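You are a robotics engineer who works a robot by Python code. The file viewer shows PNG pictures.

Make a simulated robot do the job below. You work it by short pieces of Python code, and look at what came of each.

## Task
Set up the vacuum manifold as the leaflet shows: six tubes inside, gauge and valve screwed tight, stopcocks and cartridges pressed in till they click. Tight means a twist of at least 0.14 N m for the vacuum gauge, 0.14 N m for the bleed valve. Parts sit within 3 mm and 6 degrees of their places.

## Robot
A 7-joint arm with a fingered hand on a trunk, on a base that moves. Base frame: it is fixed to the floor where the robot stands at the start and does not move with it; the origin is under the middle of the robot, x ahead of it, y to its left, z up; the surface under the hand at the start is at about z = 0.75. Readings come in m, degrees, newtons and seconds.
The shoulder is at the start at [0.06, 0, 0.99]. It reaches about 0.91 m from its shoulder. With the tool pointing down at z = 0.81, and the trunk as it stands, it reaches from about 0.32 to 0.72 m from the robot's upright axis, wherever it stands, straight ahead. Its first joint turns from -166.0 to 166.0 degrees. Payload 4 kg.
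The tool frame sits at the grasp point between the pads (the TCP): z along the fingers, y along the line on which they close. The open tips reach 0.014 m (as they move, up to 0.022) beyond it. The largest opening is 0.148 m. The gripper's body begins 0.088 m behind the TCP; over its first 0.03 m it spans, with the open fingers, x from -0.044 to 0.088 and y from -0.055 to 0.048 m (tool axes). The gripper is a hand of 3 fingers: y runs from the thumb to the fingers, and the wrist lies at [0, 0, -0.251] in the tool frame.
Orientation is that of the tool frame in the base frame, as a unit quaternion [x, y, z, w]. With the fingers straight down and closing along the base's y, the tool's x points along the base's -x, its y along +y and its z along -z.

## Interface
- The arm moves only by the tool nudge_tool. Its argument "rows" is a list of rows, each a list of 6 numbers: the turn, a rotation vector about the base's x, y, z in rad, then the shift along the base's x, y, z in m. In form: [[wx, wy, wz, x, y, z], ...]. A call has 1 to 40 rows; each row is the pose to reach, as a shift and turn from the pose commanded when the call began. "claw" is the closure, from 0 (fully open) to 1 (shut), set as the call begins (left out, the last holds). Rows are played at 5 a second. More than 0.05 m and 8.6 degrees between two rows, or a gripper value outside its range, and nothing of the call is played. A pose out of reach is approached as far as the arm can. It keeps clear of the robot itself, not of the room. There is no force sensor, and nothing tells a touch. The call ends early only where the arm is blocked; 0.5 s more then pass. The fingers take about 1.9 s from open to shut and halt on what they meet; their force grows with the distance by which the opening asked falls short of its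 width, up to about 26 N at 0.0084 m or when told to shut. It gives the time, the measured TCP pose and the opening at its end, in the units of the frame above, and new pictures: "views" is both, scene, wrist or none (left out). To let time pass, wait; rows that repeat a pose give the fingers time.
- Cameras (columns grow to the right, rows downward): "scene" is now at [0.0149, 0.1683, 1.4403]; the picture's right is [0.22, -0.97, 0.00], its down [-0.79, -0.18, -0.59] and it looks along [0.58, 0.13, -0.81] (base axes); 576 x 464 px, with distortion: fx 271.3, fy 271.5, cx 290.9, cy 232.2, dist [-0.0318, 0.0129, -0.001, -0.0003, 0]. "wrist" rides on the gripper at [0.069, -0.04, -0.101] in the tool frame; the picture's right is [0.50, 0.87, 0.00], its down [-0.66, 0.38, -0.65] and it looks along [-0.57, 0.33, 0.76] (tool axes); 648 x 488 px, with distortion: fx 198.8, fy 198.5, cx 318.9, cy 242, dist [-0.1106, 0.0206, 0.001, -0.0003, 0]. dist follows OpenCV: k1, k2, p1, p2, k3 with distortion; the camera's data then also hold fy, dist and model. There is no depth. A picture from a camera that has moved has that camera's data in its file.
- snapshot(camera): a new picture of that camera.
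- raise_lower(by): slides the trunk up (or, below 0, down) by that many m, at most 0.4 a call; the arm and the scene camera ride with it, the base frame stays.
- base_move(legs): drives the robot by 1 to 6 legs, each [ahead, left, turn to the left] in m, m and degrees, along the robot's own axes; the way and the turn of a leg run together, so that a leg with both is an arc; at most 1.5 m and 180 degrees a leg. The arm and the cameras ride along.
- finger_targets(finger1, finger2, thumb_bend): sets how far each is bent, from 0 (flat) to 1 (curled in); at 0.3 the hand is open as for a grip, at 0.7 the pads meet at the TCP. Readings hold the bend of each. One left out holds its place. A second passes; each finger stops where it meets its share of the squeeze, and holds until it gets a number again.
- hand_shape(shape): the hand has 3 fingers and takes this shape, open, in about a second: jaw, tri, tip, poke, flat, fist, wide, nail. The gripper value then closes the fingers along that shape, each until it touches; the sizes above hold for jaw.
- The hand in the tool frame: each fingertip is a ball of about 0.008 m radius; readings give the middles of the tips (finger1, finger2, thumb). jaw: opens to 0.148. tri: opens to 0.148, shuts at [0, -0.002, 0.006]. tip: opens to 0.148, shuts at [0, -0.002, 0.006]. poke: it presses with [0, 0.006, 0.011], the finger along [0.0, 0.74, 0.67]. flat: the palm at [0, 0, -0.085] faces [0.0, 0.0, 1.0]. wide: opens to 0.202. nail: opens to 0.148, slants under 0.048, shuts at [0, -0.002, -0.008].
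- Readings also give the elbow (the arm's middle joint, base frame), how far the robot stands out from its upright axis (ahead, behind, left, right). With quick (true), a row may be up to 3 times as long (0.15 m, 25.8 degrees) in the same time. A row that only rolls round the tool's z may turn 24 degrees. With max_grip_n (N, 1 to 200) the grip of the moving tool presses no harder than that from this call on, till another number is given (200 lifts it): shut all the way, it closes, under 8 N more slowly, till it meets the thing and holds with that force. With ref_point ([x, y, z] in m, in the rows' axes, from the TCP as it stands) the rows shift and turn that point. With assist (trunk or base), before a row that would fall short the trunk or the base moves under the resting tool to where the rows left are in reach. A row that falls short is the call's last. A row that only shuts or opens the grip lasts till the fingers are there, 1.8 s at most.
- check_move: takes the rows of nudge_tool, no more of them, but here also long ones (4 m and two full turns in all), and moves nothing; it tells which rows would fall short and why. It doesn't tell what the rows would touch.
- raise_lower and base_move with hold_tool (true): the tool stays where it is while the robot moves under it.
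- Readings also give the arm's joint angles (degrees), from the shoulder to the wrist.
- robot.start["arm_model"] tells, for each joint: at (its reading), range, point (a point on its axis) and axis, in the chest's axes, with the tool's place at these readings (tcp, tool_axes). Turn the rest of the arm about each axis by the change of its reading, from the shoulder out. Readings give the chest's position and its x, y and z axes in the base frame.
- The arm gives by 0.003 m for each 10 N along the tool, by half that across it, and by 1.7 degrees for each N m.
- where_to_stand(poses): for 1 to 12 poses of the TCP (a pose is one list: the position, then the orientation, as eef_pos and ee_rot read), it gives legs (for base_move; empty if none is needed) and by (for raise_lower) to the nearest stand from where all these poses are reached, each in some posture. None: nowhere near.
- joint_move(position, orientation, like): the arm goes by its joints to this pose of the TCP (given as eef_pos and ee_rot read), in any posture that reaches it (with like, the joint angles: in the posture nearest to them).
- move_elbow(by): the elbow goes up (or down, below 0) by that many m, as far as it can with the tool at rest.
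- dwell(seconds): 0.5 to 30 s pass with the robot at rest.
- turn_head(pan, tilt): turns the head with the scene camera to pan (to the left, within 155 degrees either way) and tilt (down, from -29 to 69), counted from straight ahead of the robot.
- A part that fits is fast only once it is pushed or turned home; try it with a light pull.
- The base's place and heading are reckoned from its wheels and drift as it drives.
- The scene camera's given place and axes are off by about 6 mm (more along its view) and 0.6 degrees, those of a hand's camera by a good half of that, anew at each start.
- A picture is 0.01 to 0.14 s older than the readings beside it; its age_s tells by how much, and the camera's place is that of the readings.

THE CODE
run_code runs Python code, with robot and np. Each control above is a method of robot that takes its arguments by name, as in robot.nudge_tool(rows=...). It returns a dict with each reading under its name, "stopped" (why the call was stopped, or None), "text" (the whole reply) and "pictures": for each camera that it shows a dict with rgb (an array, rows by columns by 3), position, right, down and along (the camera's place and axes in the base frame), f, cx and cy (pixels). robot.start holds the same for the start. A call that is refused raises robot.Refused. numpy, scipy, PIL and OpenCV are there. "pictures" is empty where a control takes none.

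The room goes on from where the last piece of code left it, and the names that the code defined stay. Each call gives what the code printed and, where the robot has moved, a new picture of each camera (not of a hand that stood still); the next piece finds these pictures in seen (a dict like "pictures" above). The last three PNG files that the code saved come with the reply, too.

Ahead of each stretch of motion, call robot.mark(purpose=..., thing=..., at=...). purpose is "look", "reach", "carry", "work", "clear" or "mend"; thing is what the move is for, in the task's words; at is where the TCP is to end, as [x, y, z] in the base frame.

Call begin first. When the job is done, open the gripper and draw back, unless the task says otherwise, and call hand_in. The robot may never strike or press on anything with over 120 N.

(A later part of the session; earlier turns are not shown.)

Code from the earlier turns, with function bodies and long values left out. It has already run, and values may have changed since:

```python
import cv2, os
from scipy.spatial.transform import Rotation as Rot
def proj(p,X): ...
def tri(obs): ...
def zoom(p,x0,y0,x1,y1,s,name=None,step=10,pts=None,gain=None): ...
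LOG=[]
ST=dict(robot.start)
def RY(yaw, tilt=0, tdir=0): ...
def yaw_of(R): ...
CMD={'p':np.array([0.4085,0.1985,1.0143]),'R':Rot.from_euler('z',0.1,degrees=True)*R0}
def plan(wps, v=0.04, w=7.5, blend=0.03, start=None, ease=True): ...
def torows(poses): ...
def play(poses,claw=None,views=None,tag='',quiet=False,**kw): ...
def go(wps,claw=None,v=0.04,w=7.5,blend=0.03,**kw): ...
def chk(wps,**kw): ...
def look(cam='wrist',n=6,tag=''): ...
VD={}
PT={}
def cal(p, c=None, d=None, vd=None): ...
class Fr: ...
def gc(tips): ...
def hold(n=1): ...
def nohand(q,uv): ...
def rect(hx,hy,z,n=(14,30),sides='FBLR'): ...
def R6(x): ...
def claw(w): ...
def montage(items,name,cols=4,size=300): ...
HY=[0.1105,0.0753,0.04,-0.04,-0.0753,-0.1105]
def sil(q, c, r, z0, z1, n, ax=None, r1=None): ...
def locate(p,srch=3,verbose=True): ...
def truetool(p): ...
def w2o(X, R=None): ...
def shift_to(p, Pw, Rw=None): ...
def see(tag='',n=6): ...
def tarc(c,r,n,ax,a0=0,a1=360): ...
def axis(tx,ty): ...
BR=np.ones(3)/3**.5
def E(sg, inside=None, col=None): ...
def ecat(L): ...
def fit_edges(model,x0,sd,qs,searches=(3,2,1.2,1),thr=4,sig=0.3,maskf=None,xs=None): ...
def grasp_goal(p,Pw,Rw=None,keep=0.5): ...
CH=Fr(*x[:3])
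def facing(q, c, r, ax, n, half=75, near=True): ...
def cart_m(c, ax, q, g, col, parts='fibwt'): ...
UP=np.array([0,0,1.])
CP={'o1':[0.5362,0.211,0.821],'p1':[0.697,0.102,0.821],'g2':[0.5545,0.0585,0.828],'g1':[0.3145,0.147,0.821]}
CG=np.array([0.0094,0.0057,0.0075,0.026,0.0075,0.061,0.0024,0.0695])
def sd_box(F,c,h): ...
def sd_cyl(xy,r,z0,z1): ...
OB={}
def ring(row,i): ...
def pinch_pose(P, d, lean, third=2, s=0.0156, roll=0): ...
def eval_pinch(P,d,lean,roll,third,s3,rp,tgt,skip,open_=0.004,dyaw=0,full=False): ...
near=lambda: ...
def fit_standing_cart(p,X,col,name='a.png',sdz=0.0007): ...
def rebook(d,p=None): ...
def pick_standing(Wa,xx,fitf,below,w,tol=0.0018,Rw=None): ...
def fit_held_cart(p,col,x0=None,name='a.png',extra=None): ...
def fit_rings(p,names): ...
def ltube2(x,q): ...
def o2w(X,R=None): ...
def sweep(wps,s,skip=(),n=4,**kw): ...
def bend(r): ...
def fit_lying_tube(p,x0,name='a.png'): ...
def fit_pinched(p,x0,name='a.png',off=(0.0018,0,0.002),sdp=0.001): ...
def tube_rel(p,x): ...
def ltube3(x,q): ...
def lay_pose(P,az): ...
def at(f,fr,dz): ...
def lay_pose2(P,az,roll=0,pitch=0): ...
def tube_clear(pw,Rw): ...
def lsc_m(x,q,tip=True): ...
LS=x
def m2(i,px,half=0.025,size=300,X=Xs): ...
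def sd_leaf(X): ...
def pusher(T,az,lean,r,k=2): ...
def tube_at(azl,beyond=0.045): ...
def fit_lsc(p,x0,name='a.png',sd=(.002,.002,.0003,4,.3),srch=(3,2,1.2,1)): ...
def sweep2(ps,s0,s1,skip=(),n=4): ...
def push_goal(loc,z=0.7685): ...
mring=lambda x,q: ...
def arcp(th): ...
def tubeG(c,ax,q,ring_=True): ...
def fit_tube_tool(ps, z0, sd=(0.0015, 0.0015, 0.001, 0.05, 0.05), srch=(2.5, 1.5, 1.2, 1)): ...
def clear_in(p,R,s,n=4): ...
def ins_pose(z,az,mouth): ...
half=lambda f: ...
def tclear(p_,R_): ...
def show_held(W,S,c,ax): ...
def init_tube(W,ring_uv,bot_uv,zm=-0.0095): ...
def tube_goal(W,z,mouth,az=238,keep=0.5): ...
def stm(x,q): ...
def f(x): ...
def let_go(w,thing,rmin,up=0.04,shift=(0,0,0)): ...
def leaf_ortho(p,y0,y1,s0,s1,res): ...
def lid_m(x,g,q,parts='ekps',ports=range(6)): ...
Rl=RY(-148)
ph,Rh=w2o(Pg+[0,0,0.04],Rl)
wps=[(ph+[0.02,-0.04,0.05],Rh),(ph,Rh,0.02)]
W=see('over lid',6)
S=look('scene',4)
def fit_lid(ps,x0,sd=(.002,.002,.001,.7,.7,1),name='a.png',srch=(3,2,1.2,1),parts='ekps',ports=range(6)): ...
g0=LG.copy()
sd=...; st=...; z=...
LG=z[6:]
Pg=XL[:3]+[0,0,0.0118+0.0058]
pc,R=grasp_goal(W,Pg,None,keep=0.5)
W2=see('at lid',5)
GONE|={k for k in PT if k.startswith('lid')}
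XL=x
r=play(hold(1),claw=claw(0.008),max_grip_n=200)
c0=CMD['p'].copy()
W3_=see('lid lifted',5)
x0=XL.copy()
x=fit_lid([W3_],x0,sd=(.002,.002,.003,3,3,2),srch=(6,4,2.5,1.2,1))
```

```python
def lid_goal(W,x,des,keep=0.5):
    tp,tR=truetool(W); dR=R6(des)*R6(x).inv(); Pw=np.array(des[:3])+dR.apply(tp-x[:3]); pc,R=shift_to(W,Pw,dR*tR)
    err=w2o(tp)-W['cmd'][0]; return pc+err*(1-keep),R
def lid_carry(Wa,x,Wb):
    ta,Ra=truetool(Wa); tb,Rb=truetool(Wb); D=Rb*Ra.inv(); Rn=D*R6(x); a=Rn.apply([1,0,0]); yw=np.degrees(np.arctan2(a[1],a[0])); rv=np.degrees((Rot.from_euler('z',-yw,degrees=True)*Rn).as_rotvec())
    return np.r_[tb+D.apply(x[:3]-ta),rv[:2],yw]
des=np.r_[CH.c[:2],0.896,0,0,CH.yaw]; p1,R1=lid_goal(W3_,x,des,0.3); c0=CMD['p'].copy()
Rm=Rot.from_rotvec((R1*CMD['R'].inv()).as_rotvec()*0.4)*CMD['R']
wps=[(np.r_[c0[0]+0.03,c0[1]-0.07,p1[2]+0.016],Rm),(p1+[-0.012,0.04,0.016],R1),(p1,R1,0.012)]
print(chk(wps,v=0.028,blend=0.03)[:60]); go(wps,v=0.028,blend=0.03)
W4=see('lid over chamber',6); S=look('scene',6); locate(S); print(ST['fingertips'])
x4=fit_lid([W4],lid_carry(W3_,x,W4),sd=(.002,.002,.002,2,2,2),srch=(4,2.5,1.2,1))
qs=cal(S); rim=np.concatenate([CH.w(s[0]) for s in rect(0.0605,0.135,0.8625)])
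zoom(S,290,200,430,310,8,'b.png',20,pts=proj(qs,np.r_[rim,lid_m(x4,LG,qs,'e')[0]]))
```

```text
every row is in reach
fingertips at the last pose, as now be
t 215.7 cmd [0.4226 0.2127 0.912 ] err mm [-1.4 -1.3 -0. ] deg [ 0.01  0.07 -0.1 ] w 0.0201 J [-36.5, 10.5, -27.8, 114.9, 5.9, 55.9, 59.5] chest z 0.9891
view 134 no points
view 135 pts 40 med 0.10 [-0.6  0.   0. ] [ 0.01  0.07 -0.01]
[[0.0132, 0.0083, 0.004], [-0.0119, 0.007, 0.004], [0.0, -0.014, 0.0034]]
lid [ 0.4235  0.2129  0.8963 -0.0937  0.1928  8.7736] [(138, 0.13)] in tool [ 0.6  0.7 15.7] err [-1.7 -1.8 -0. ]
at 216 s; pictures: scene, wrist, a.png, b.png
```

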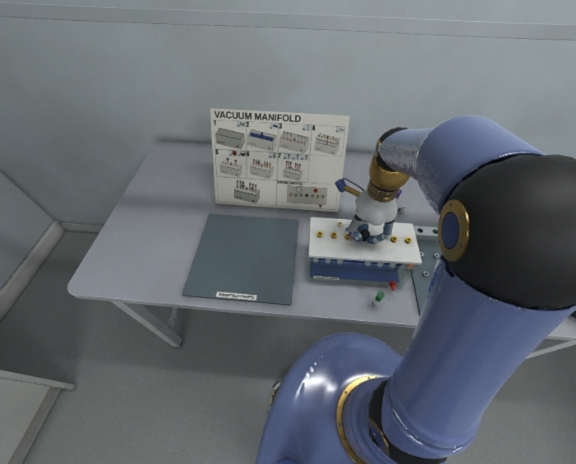

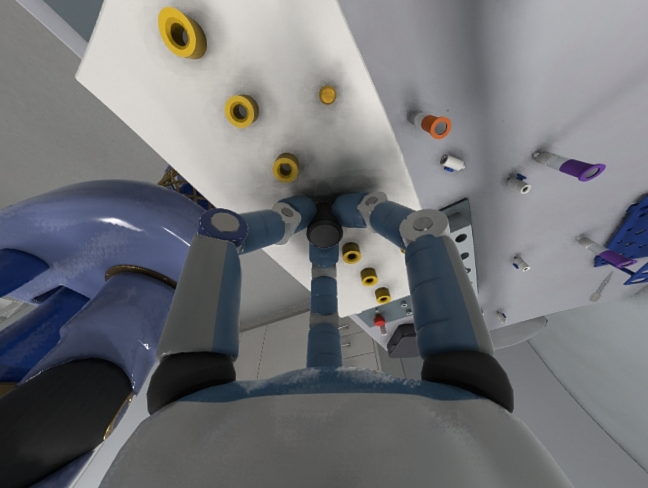

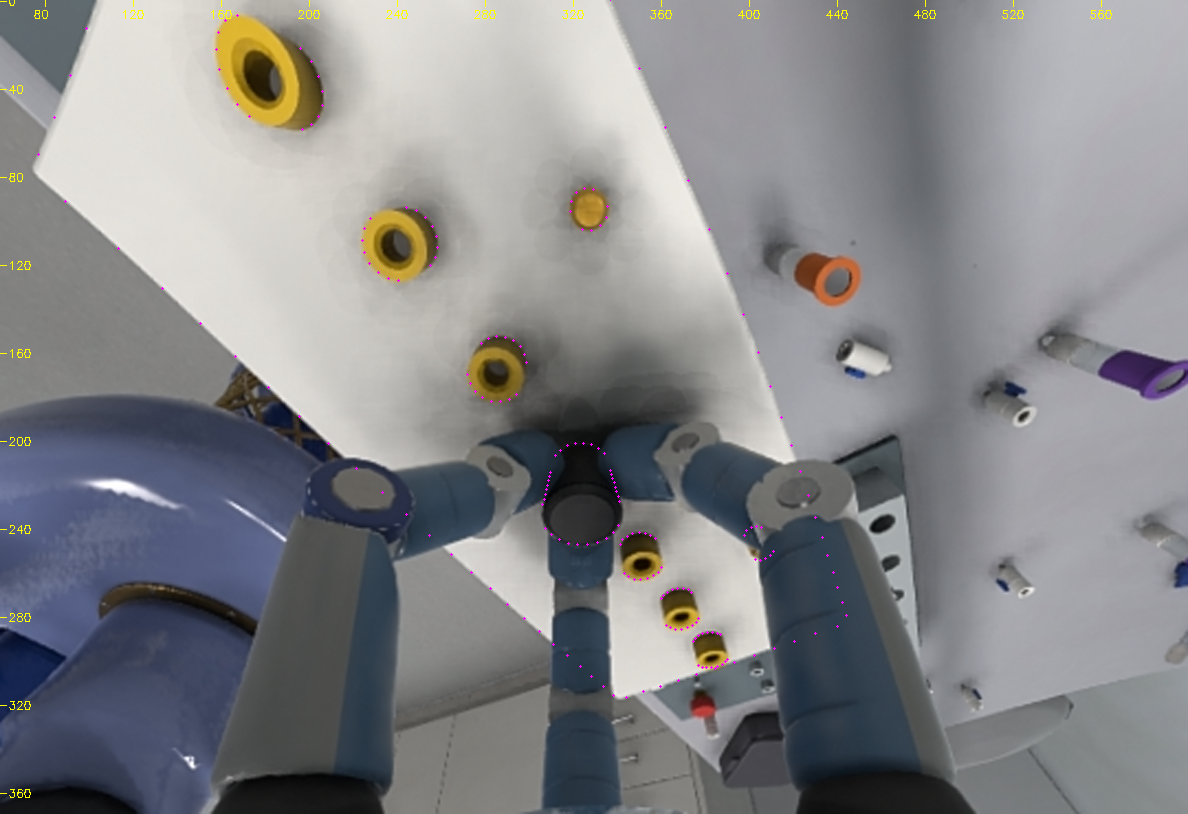

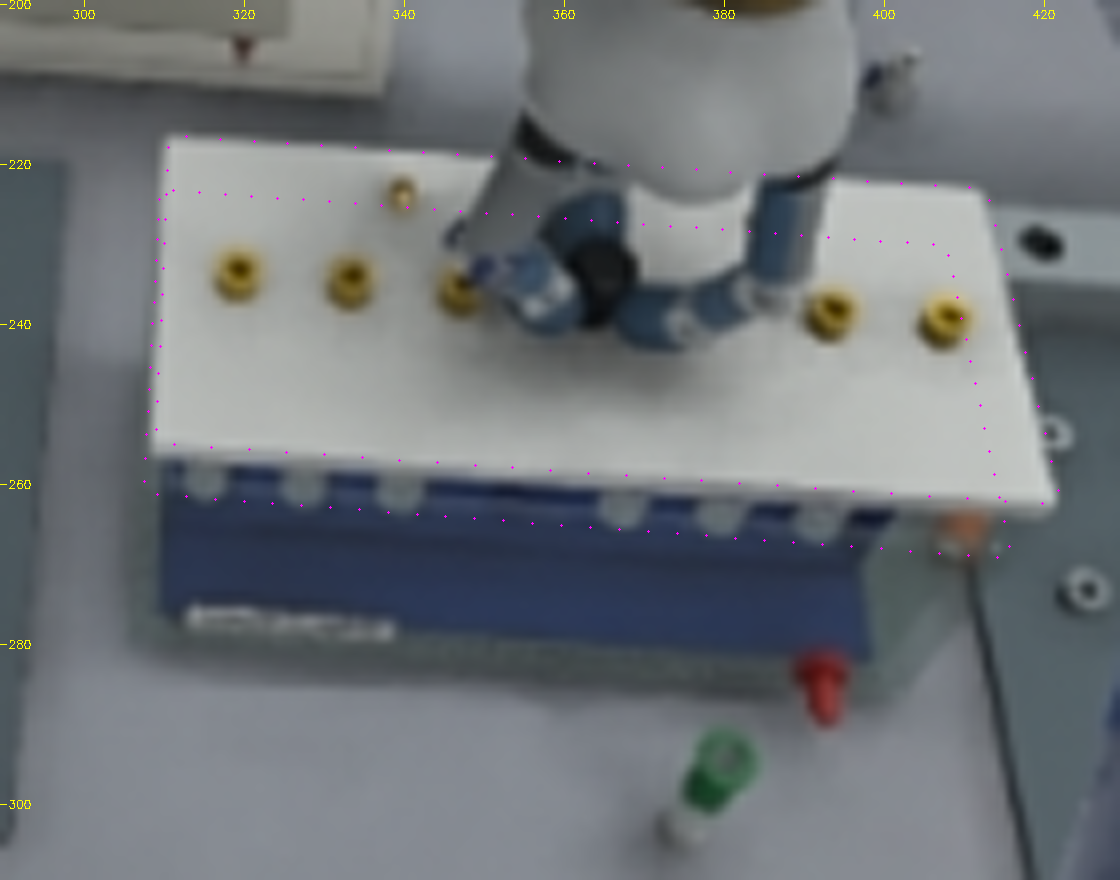

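```python
def shift_px(pa,pb,box):
    x0,y0,x1,y1=box; A=cv2.resize(pa['rgb'][y0:y1,x0:x1],None,fx=8,fy=8,interpolation=cv2.INTER_CUBIC); B=cv2.resize(pb['rgb'][y0-3:y1+3,x0-3:x1+3],None,fx=8,fy=8,interpolation=cv2.INTER_CUBIC)
    C=cv2.matchTemplate(B,A,cv2.TM_CCOEFF_NORMED); i,j=np.unravel_index(C.argmax(),C.shape); return (j/8-3,i/8-3,round(float(C.max()),2))
print('nozzle',shift_px(LOG[73],LOG[127],(289,272,300,286)),'label',shift_px(LOG[73],LOG[127],(215,266,245,276)),'green',shift_px(LOG[73],LOG[127],(268,282,280,300)),'mat',shift_px(LOG[73],LOG[127],(140,284,165,294)))
xs,s,st=fit_edges(lambda x,q:lid_m(x,LG,q,'ep',(0,1,4,5)),x4,[.003,.003,.0003,.1,.1,1],[qs],searches=(1.5,1.2,1),thr=6); print('scene lid',xs.round(4),st)
def relocate(p,models,sd=(.0015,.0015,.0007,.001,.001,.001)):
    # refine the camera's place with parts whose place is known
    q0=cal(p); o=q0['position']; 
    def mm(z,q):
        R=Rot.from_rotvec(z[3:]); out=ecat([m(q) for m in models]); return tuple(R.inv().apply(X-o-z[:3])+o for X in out[:3])+(out[3],)
    z,s,st=fit_edges(mm,np.zeros(6),sd,[q0],searches=(2,1.2,1),thr=4,maskf=nohand); print('relocate',(z[:3]*1000).round(1),np.degrees(z[3:]).round(2),st); return z
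mods=[lambda q:cart_m(CP['o1'][:3],UP,q,CG,'o','fib'),lambda q:cart_m(CP['p1'][:3],UP,q,CG,'p','fib'),lambda q:lsc_m(LS,q,False)]
z=relocate(W4,mods); print(VD[W4['id']])
```

```text
nozzle (np.float64(0.0), np.float64(-0.125), 0.99) label (np.float64(0.125), np.float64(0.0), 0.97) green (np.float64(0.0), np.float64(-0.125), 0.99) mat (np.float64(0.0), np.float64(-0.125), 0.99)
scene lid [ 0.4234  0.2143  0.8963 -0.068   0.2121  8.7804] [(101, 0.19)]
relocate [-0.5  0.4 -0.5] [0.03 0.12 0.05] [(122, 0.13)]
[ 1.92344495e-04  2.75281644e-04 -3.22482188e-05  0.00000000e+00
  0.00000000e+00  0.00000000e+00]
at 216 s; pictures: none, as the robot has not moved
```

```python
xb=x4.copy(); xb[:2]=[0.4231,0.2138]; dxy=xb[:2]-x4[:2]
des=np.r_[CH.c[:2]-dxy,0.8835,0,0,CH.yaw]; p1,R1=lid_goal(W4,x4,des,0.55)
go([(p1,R1)],v=0.005)
def lid_state(Wp,xp,tag):
    W=see(tag,6); S=look('scene',6); locate(S,verbose=False); z=relocate(W,mods); VD[W['id']]=VD[W['id']]+z
    x=fit_lid([W],lid_carry(Wp,xp,W),sd=(.002,.002,.003,2,2,2),srch=(3,2,1.2,1),name=None); qs=cal(S)
    xs,s,st=fit_edges(lambda x,q:lid_m(x,LG,q,'ep',(0,1,4,5)),x,[.003,.003,.0003,.1,.1,1],[qs],searches=(1.5,1.2,1),thr=6)
    print('off chamber: wrist',(CH.l(x[None,:3])[0,:2]*1000).round(1),'scene',(CH.l(xs[None,:3])[0,:2]*1000).round(1),'yaw',round(x[5]-CH.yaw,2),round(xs[5]-CH.yaw,2),ST['fingertips'])
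    zoom(S,290,200,430,310,8,'b.png',20,pts=proj(qs,rim)); return W,x,xs
W5,x5,xs5=lid_state(W4,x4,'lid low')
```

```text
t 216.7 cmd [0.4238 0.2127 0.8992] err mm [-0.4 -0.9  0.8] deg [-0.15 -0.37  0.34] w 0.0201 J [-39.6, 12.1, -31.6, 116.0, 7.8, 53.4, 57.8] chest z 0.9891
view 136 no points
relocate [-2.5  0.9  0.9] [-0.04 -0.07 -0.05] [(107, 0.13)]
lid [ 0.4236  0.2144  0.8852 -0.1759 -0.2142  8.7232] [(140, 0.13)] in tool [ 0.5  0.7 15.8] err [-2.9 -0.2  1.7]
off chamber: wrist [-1.5  0.1] scene [-0.6  0.2] yaw 0.28 0.48 [[0.0132, 0.0083, 0.004], [-0.0119, 0.007, 0.004], [0.0, -0.014, 0.0034]]
at 217 s; pictures: scene, wrist, b.png
```

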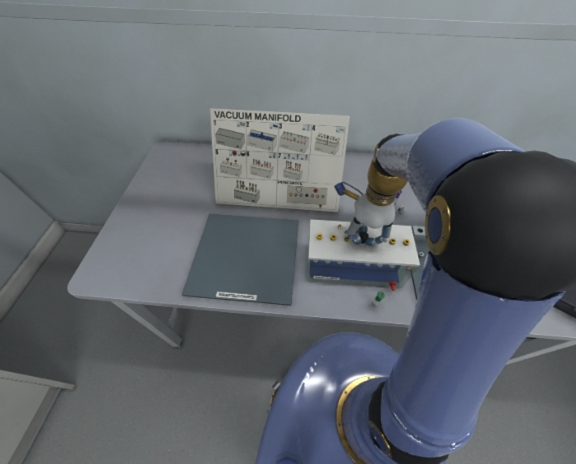

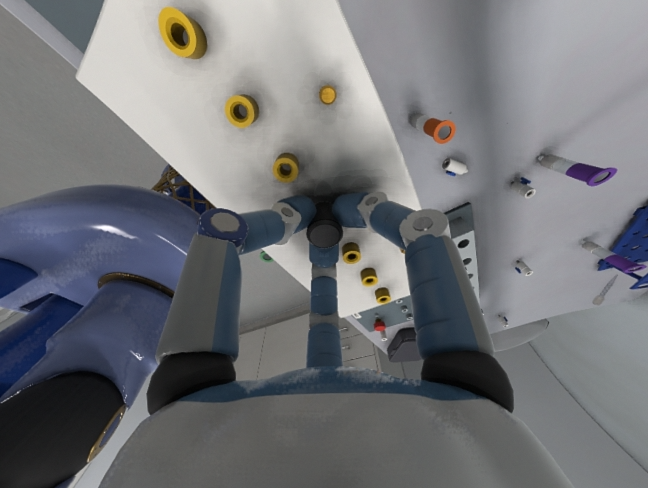

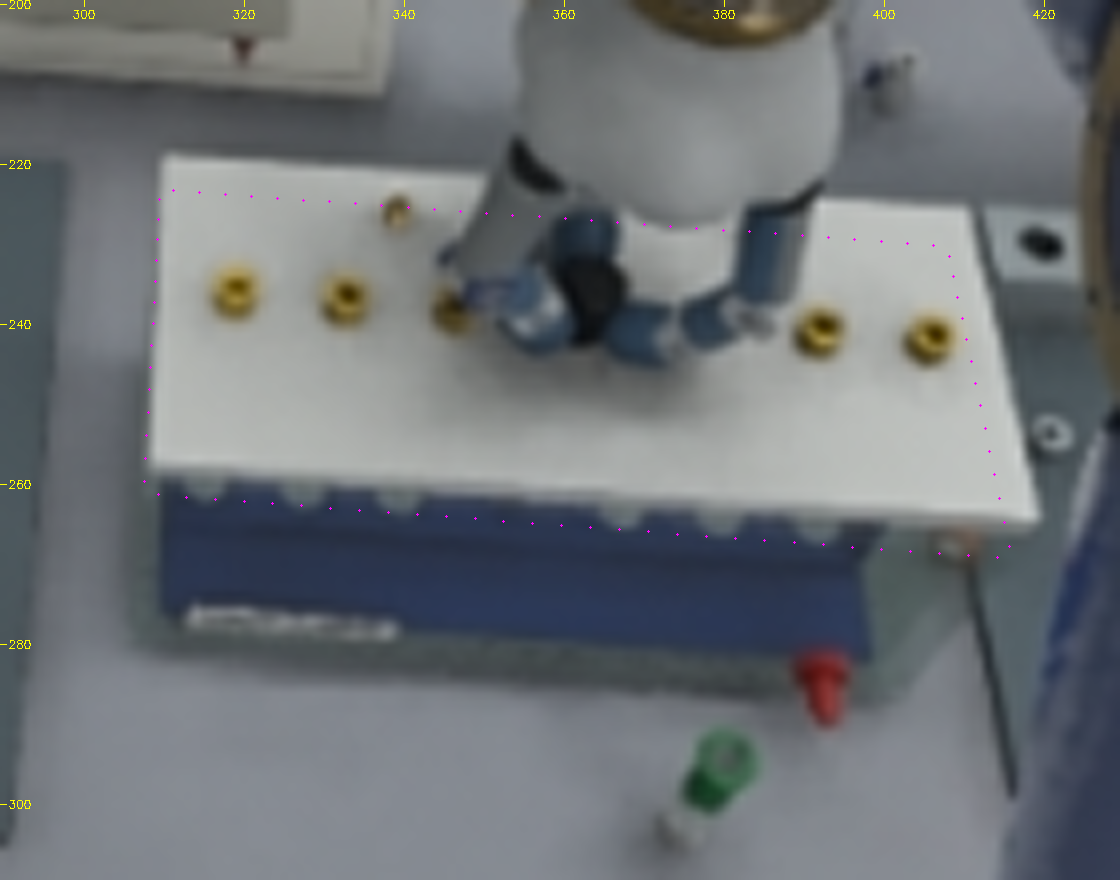

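```python
c0=CMD['p'].copy(); R1=Rot.from_euler('z',-0.35,degrees=True)*CMD['R']
play([(c0+[0.001,0,-0.002],R1),(c0+[0.001,0,-0.005],R1),(c0+[0.001,0,-0.008],R1),(c0+[0.001,0,-0.0105],R1)])
W6,x6,xs6=lid_state(W5,x5,'lid in')
```

```text
t 217.7 cmd [0.4248 0.2127 0.8887] err mm [-0.5 -1.6  2.3] deg [-0.18 -0.26  0.22] w 0.0201 J [-39.1, 13.2, -31.3, 116.4, 8.7, 52.0, 57.4] chest z 0.9891
view 138 no points
relocate [-2.   1.5  0.9] [ 0.   -0.09 -0.01] [(111, 0.12)]
lid [ 0.4252  0.2143  0.8769 -0.0487 -0.5625  8.3568] [(141, 0.13)] in tool [ 0.6  0.7 15.7] err [-2.3 -0.3  3.9]
off chamber: wrist [ 0.1 -0.2] scene [ 1.  -0.3] yaw -0.09 0.02 [[0.0132, 0.0083, 0.004], [-0.0119, 0.007, 0.004], [0.0, -0.014, 0.0034]]
at 218 s; pictures: scene, wrist, b.png
```

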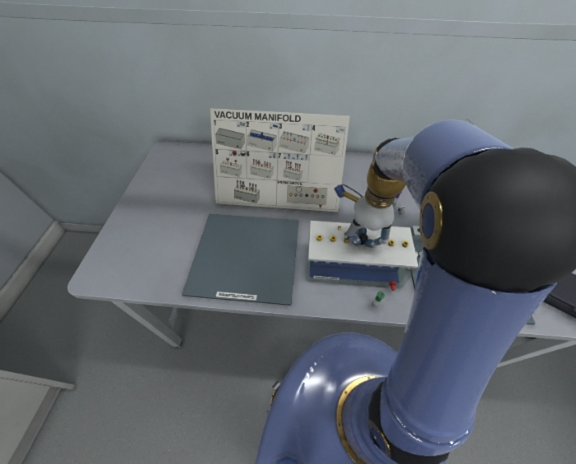

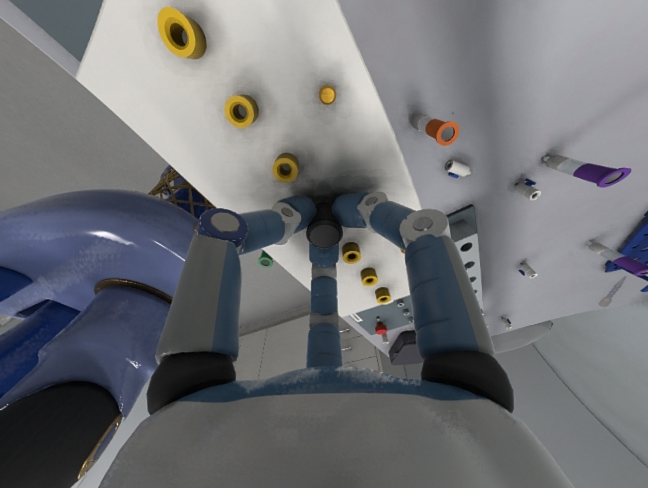

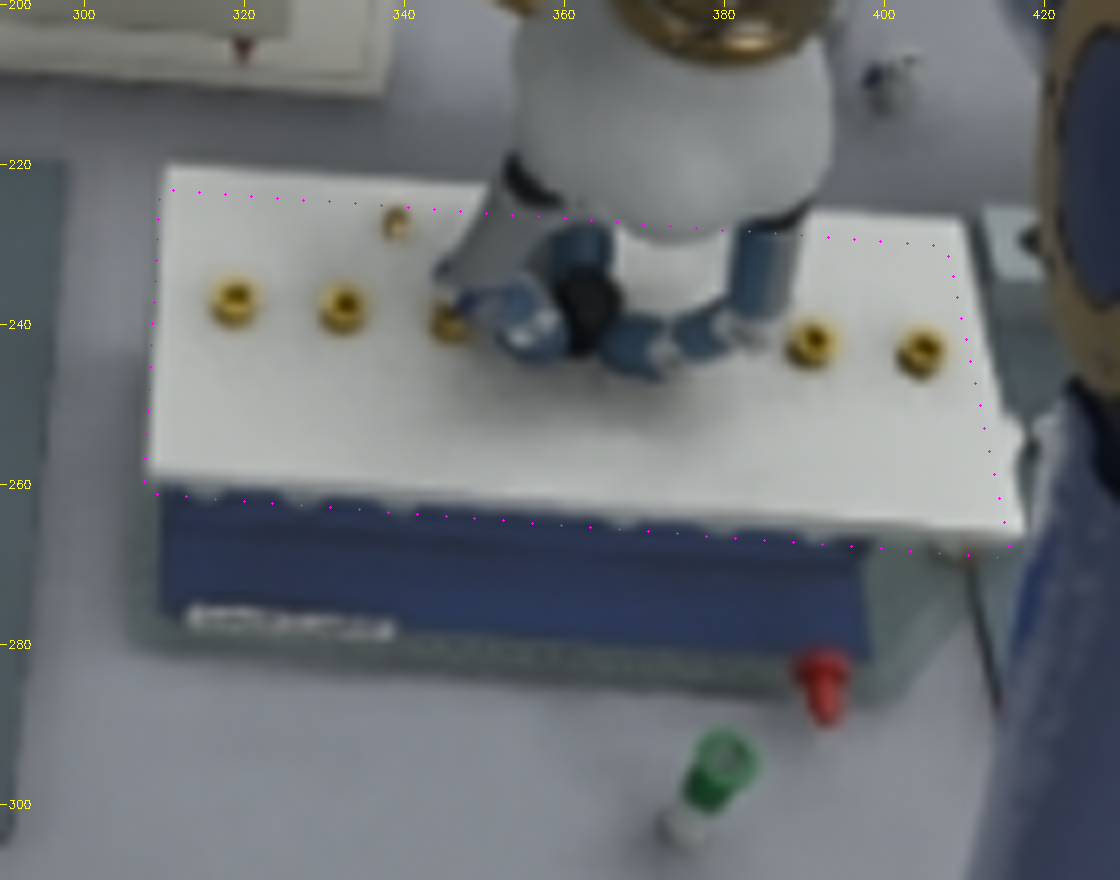

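```python
c0=CMD['p'].copy()
play([(c0+[0,0,-0.002],CMD['R']),(c0+[0,0,-0.004],CMD['R']),(c0+[0,0,-0.006],CMD['R'])])
W7,x7,xs7=lid_state(W6,x6,'lid down')
```

```text
t 218.6 cmd [0.4248 0.2127 0.8827] err mm [-0.5  0.   5.3] deg [-0.18 -0.26  0.22] w 0.0205 J [-39.1, 13.5, -31.2, 116.8, 8.8, 51.3, 57.4] chest z 0.9892
view 140 no points
relocate [-2.5  0.5  1.2] [-0.   -0.12 -0.04] [(110, 0.12)]
lid [ 0.4243  0.2148  0.8739 -0.0994 -0.2161  8.3402] [(139, 0.13)] in tool [ 0.5  0.7 15.2] err [-3.2  0.2  6.3]
off chamber: wrist [-0.8  0.4] scene [0.6 0.4] yaw -0.11 -0.08 [[0.0132, 0.0083, 0.004], [-0.0119, 0.007, 0.004], [0.0, -0.014, 0.0034]]
at 219 s; pictures: scene, wrist, b.png
```

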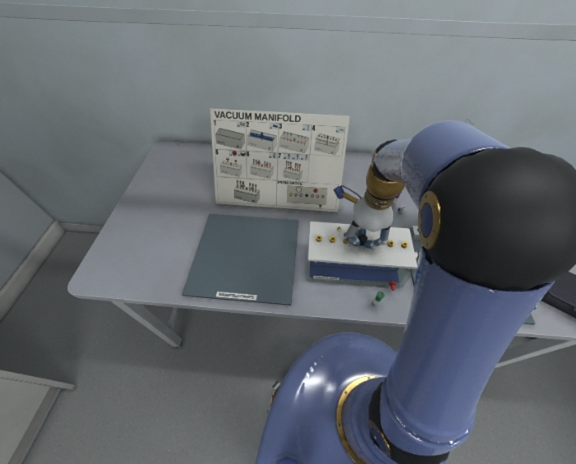

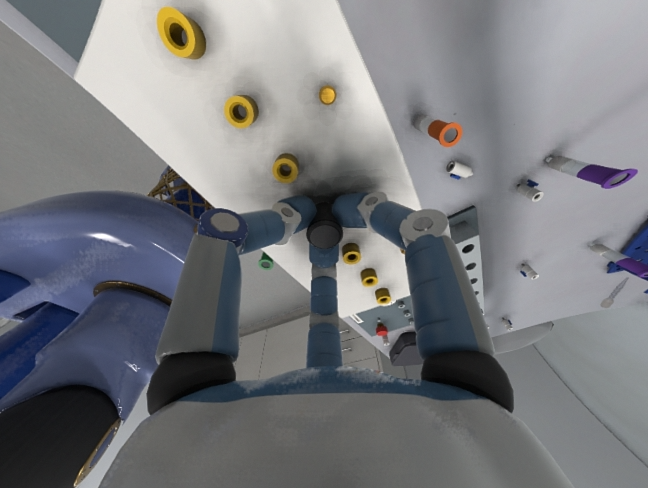

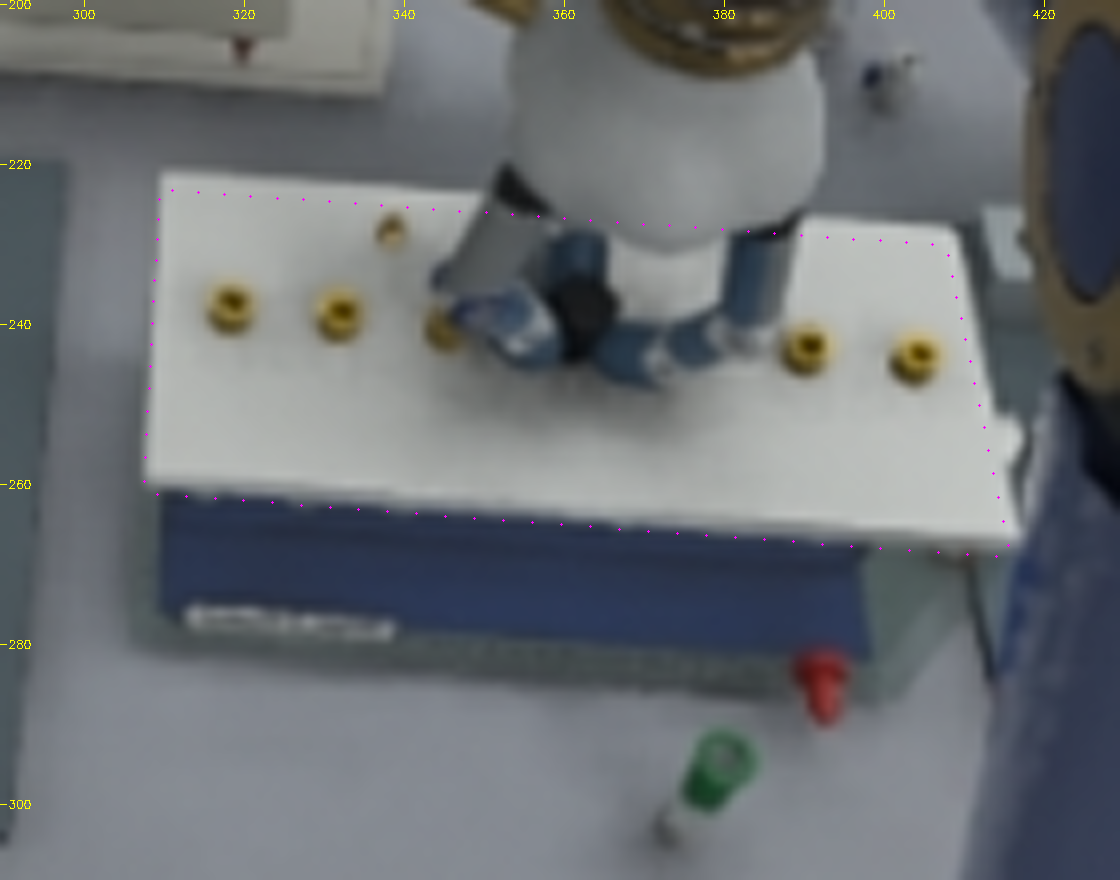

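```python
ok=let_go(0.036,'lid',0.021,shift=(0,0,0.004))
Xg=np.array([0.435,-0.052,0.778]); Xv=np.array([0.39,-0.20,0.778])
montage([(LOG[i],Xg,0.035,None) for i in (76,78,83,90,93,98,99,74)]+[(LOG[i],Xv,0.03,None) for i in (74,76,98,100)],'a.png',4,300)
```

```text
let go [[0.0167, 0.0084, 0.004], [-0.0165, 0.0097, 0.0046], [-0.0001, -0.0185, 0.0044]] 0.0188
wider [[0.0249, 0.0134, 0.0059], [-0.0248, 0.0143, 0.0062], [-0.0003, -0.0291, 0.0065]] 0.0287
at 220 s; pictures: scene, wrist, a.png
```

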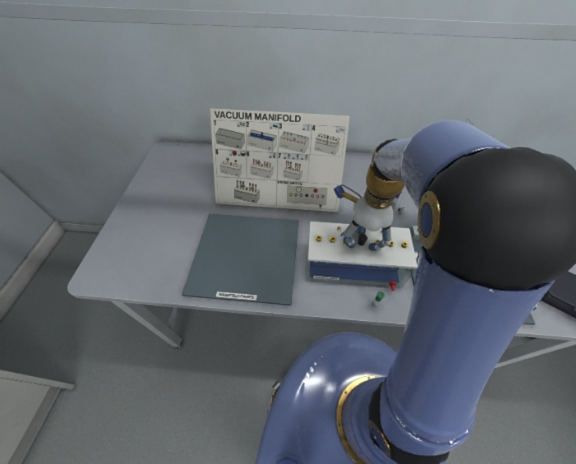

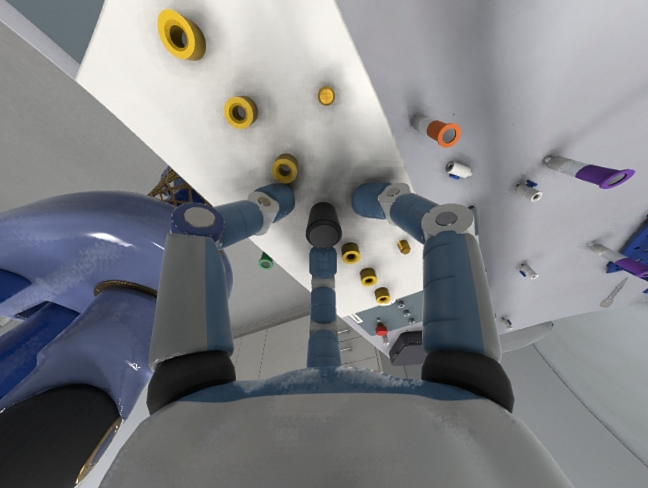

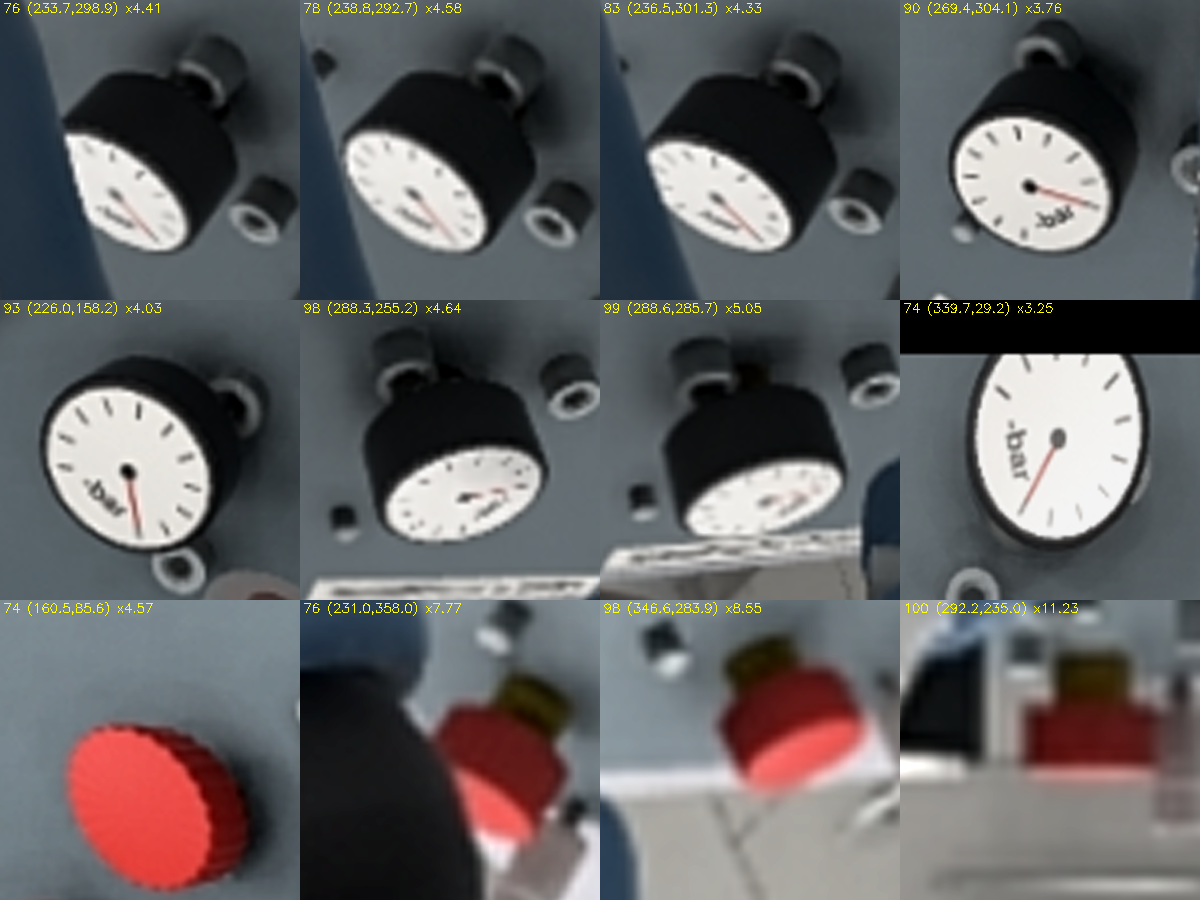

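```python
def gauge_m(c,ax,q,g,parts='dsb'):
    rd,rc,hc=g[:3]; c=np.array(c); L=[]
    if 'd' in parts: L.append(E(tarc(c,rd,36,ax),c,BR))
    if 's' in parts: L+=[E(s,c-ax*hc/2,-BR) for s in sil(q,c,rc,-hc+0.002,-0.002,5,ax)]+[E(facing(q,c-ax*0.0003,rc,ax,10,65,False),c,-BR)]
    if 'b' in parts: L.append(E(facing(q,c-ax*hc,rc,ax,14,65),c-ax*hc/2,-BR))
    return ecat(L)
RED=np.array([1,-0.7,-0.7])
def valve_m(c,ax,q,g,parts='tsb'):
    r,h=g[:2]; c=np.array(c); L=[E(facing(q,c,r,ax,16,85,False),c,RED),E(facing(q,c,r,ax,14,70,True),c,[1,0.3,0.3])]
    if 's' in parts: L+=[E(s,c-ax*h/2,RED) for s in sil(q,c,r,-h+0.002,-0.002,4,ax)]
    if 'b' in parts: L.append(E(facing(q,c-ax*h,r,ax,12,65),c-ax*h/2,RED))
    return ecat(L)
ids=(78,83,90,93,98,99,115,121)
z,sd,st=fit_edges(lambda z,q:gauge_m(z[:3],UP,q,z[3:]),[0.435,-0.052,0.792,0.0185,0.02,0.02],[.002,.002,.002,.002,.002,.003],[cal(LOG[i]) for i in ids],searches=(3,2,1.2,1),thr=4,maskf=nohand); print(z.round(4),st); XG=z[:3]; GG=z[3:]
X,e=tri([m2(74,(150,210),0.03,300,Xv),m2(98,(205,152),0.03,300,Xv),m2(76,(185,203),0.03,300,Xv)]); print(X,e)
ids2=(74,76,98,99,107,93,115)
z,sd,st=fit_edges(lambda z,q:valve_m(z[:3],UP,q,z[3:]),[*X,0.014,0.014],[.003,.003,.003,.002,.003],[cal(LOG[i]) for i in ids2],searches=(3,2,1.2,1),thr=4,maskf=nohand); print(z.round(4),st); XV=z[:3]; VG=z[3:]
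montage([(LOG[i],XG-[0,0,0.014],0.035,lambda q:gauge_m(XG,UP,q,GG)[0]) for i in (78,93,99,105)]+[(LOG[i],XV-[0,0,0.012],0.03,lambda q:valve_m(XV,UP,q,VG)[0]) for i in (74,76,98,100)],'a.png',4,300)
print(ST['joint angles'],yaw_of(CMD['R']),ST["joints allow a turn about the tool's z of"])
```

```text
[ 0.4351 -0.0523  0.7913  0.0177  0.0197  0.0181] [(60, 0.25), (45, 0.26), (65, 0.23), (70, 0.13), (64, 0.11), (63, 0.11), (63, 0.24), (57, 0.12)]
[ 0.39840732 -0.20574785  0.78273997] [array([0.4, 0.8]), array([ 0.2, -0.3]), array([-0.8, -0.2])]
[ 0.3967 -0.2073  0.7827  0.0133  0.0124] [(48, 0.18), (15, 0.16), (50, 0.12), (50, 0.12), (45, 0.13), (0, None), (48, 0.24)]
[-39.1, 13.5, -31.1, 116.6, 8.8, 51.6, 57.5] -144.58111883407426 [160.0, -240.0]
at 220 s; pictures: a.png
```

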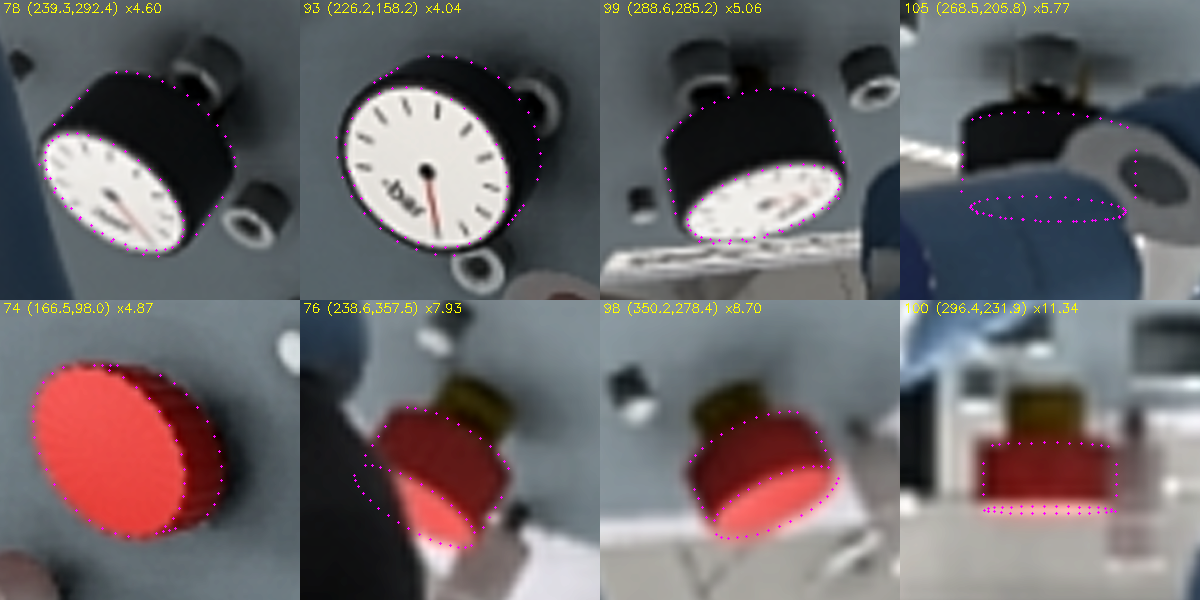

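```python
XL=x7.copy(); XL[:2]=(x7[:2]+xs7[:2])/2; XL[2]=0.873; XL[3:5]=0
def set_lid_ob():
    LF_=Fr(XL[0],XL[1],XL[5]); OB['lid']=sd_box(LF_,np.array([0,0,XL[2]-0.005]),np.array([0.06,0.135,0.005])); OB['knob']=sd_cyl(XL[:2],0.011,0.87,XL[2]+0.024)
    for i in range(6): OB['port%d'%(i+1)]=sd_cyl(LF_.w([0,HY[i],0])[:2],0.007,0.87,XL[2]+0.0097)
    return LF_
LF=set_lid_ob()
Rg=RY(-20); Pg=XG+[0,0,-0.0095+0.0058]
ph,Rh=w2o(Pg+[0,0,0.035],Rg); c0=CMD['p'].copy()
robot.mark(purpose='reach',thing='vacuum gauge',at=w2o(Pg).tolist())
go([(c0+[0,0,0.03],CMD['R'])],v=0.015) if False else None
wps=[(c0+[0,0,0.032],CMD['R'],0.015),(c0+[0.003,-0.10,0.045],RY(-100)),(ph+[0,0.015,0.085],RY(-40)),(ph,Rh,0.02)]
ps=plan(wps,v=0.03,w=8.2,blend=0.015); sweep2(ps,0.029,0.037,n=6); print(robot.check_move(rows=torows(ps))['text'][:80])
```

```text
20 [(1.6, 'port3', 'thtip', 0), (2.1, 'lid', 'f2tip', 0), (4.9, 'port4', 'f2tip', 0), (8.3, 'knob', 'thtip', 1), (17.1, 'chamber', 'f1tip', 0), (20.0, 'gauge', 'f1tip', 19)]
every row is in reach
fingertips at the last pose, as now bent (base frame): [[0
at 220 s; pictures: scene, wrist
```

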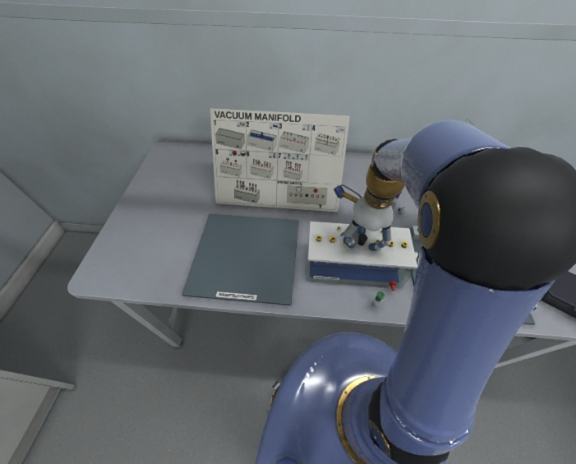

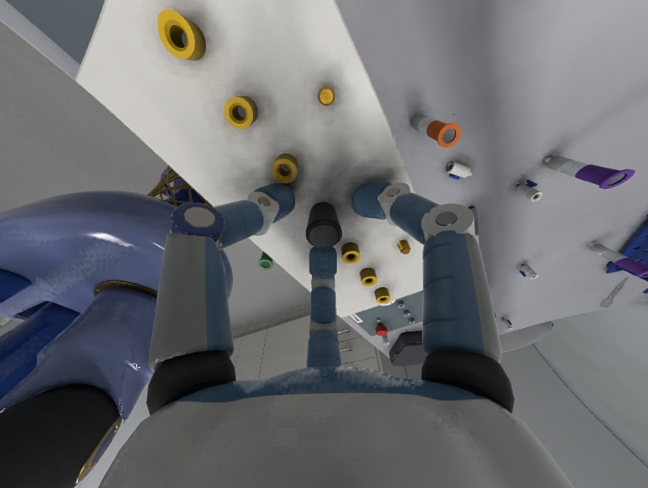

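```python
play(ps,claw=claw(0.058))
W=see('over gauge',6)
def fit_gauge(p,x0,sd=(.002,.002,.0007,.05,.05),name='a.png',srch=(3,2,1.2,1),parts='dsb',mask=nohand):
    q=cal(p); x,s,st=fit_edges(lambda x,q:gauge_m(x[:3],axis(x[3],x[4]),q,GG,parts),x0,sd,[q],searches=srch,thr=4,maskf=mask)
    tp,tR=truetool(p); print('gauge',x.round(4),st,'in tool',(tR.inv().apply(x[:3]-tp)*1000).round(1),'err',((w2o(tp)-p['cmd'][0])*1000).round(1))
    uv=proj(q,x[:3])[0]
    if name: zoom(p,uv[0]-70,uv[1]-70,uv[0]+70,uv[1]+55,6,name,20,pts=proj(q,gauge_m(x[:3],axis(x[3],x[4]),q,GG,parts)[0]))
    return x
xg=fit_gauge(W,np.r_[XG,0,0])
```

```text
t 224.7 cmd [ 0.4329 -0.0544  0.8226] err mm [-1.5 -0.1  1.8] deg [ 0.13  0.09 -0.04] w 0.0581 J [8.4, 26.5, -22.6, 110.2, 14.0, 46.2, -108.8] chest z 0.9888
view 142 pts 8 med 0.36 [-0.9 -0.7  0.1] [0.06 0.03 0.01]
gauge [ 0.4359 -0.0518  0.7909  0.0155  0.0034] [(70, 0.12)] in tool [-3.4  1.8 34.1] err [-2.9 -0.3  2.4]
at 225 s; pictures: scene, wrist, a.png
```

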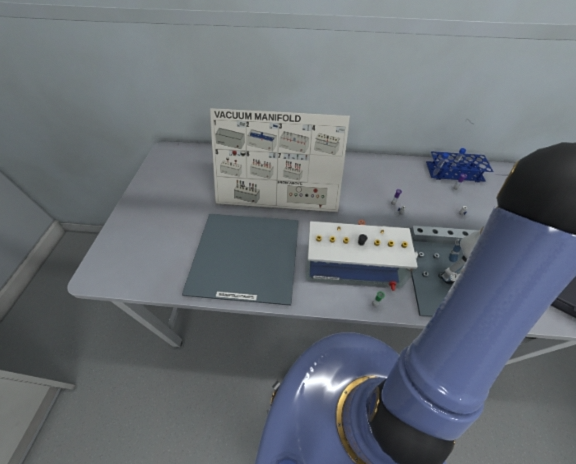

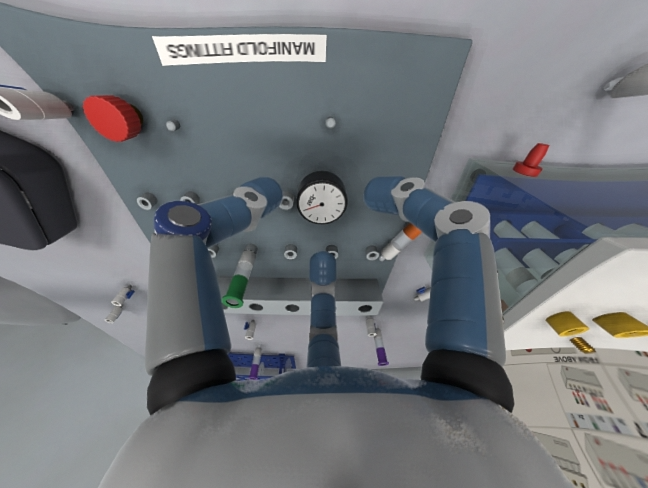

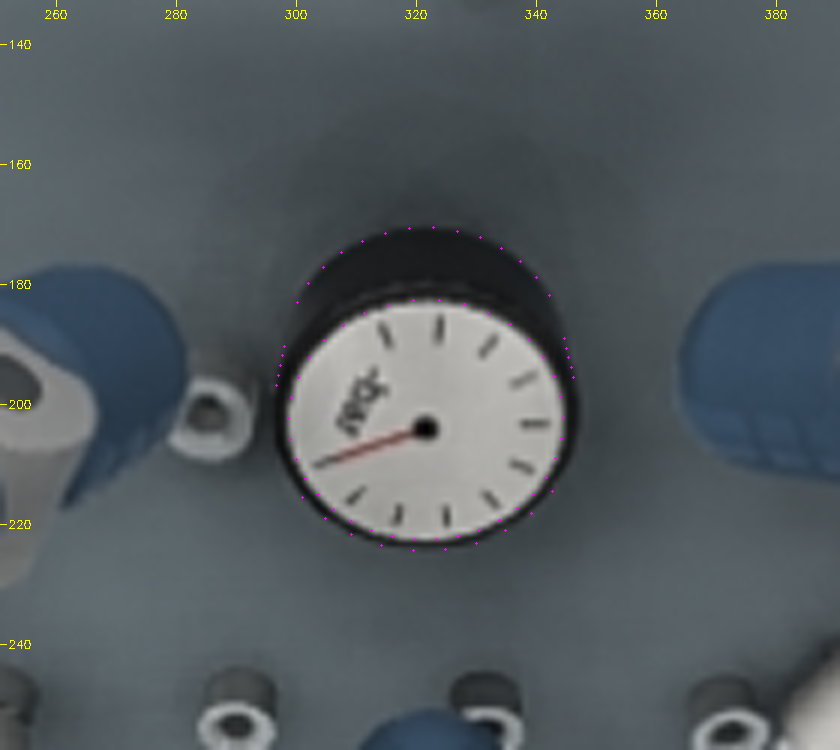

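```python
Pg=xg[:3]+[0,0,-0.0095+0.0058]
pc,R=grasp_goal(W,Pg,RY(-20),keep=0.7)
go([(pc+UP*0.018,R),(pc,R,0.008)],v=0.012,blend=0.004)
W2=see('at gauge',5); xg2=fit_gauge(W2,xg); print(ST['fingertips'])
```

```text
t 226.0 cmd [ 0.4358 -0.0539  0.7856] err mm [ 1.3 -0.2  0.3] deg [0.34 0.18 0.05] w 0.0581 J [10.1, 31.4, -20.3, 110.5, 16.3, 41.0, -110.1] chest z 0.9888
view 143 pts 7 med 0.21 [-1.4 -0.1  0. ] [ 0.    0.03 -0.  ]
gauge [ 0.4364 -0.0519  0.7908  0.0199 -0.0016] [(57, 0.13)] in tool [ 1.8 -0.1 -5.4] err [ 0.1 -0.7 -0.1]
[[0.0329, 0.0181, 0.0055], [-0.0317, 0.0178, 0.0066], [-0.0004, -0.0375, 0.0055]]
at 226 s; pictures: scene, wrist, a.png
```

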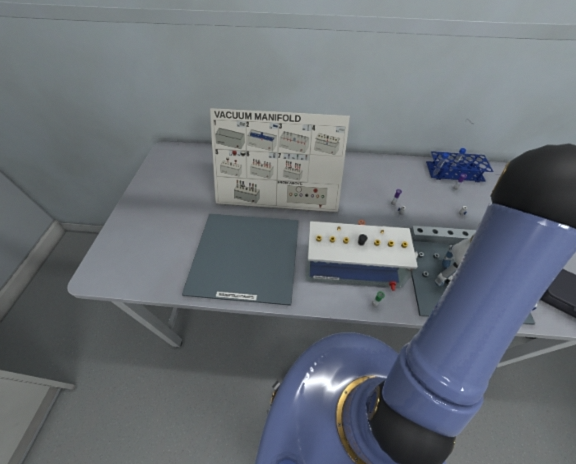

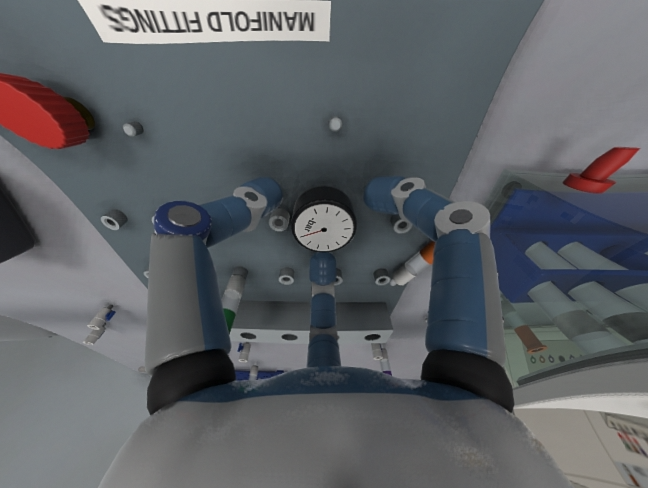

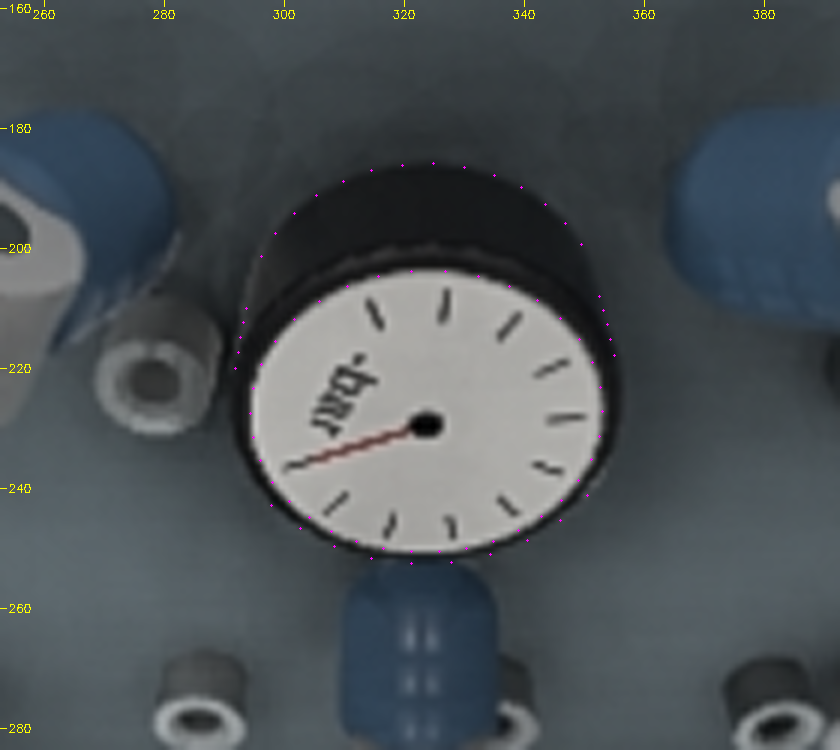

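```python
pc,R=grasp_goal(W2,xg2[:3]+[0,0,-0.009+0.0058],None,keep=0.9)
play([(pc,R)])
r=play(hold(1),claw=claw(0.032),max_grip_n=200); print(r['fingertips'],gc(r['fingertips']))
W3_=see('gauge gripped',6); xg3=fit_gauge(W3_,xg2,sd=(.002,.002,.001,2,2))
```

```text
t 226.7 cmd [ 0.4341 -0.0534  0.7878] err mm [ 1.4 -1.   0.5] deg [ 0.34  0.18 -0.09] w 0.0581 J [9.9, 30.9, -20.4, 110.8, 16.1, 41.2, -109.9] chest z 0.9888
t 228.0 cmd [ 0.4341 -0.0534  0.7878] err mm [ 1.1 -1.2  0.3] deg [0.34 0.18 0.05] w 0.0394 J [9.9, 31.0, -20.4, 110.8, 16.1, 41.2, -109.9] chest z 0.9888
[[0.0213, 0.012, 0.0044], [-0.0202, 0.0131, 0.0036], [-0.0007, -0.0252, 0.0038]] (array([ 0.00020072, -0.00062731]), np.float64(0.024589193948560906))
view 144 pts 7 med 0.34 [-1.6 -0.6  0.8] [-0.    0.01  0.01]
gauge [ 0.4362 -0.0519  0.791  -0.476  -0.1479] [(29, 0.12)] in tool [ 0.3 -0.3 -3.4] err [ 0.3 -0.5 -0.2]
at 228 s; pictures: scene, wrist, a.png
```

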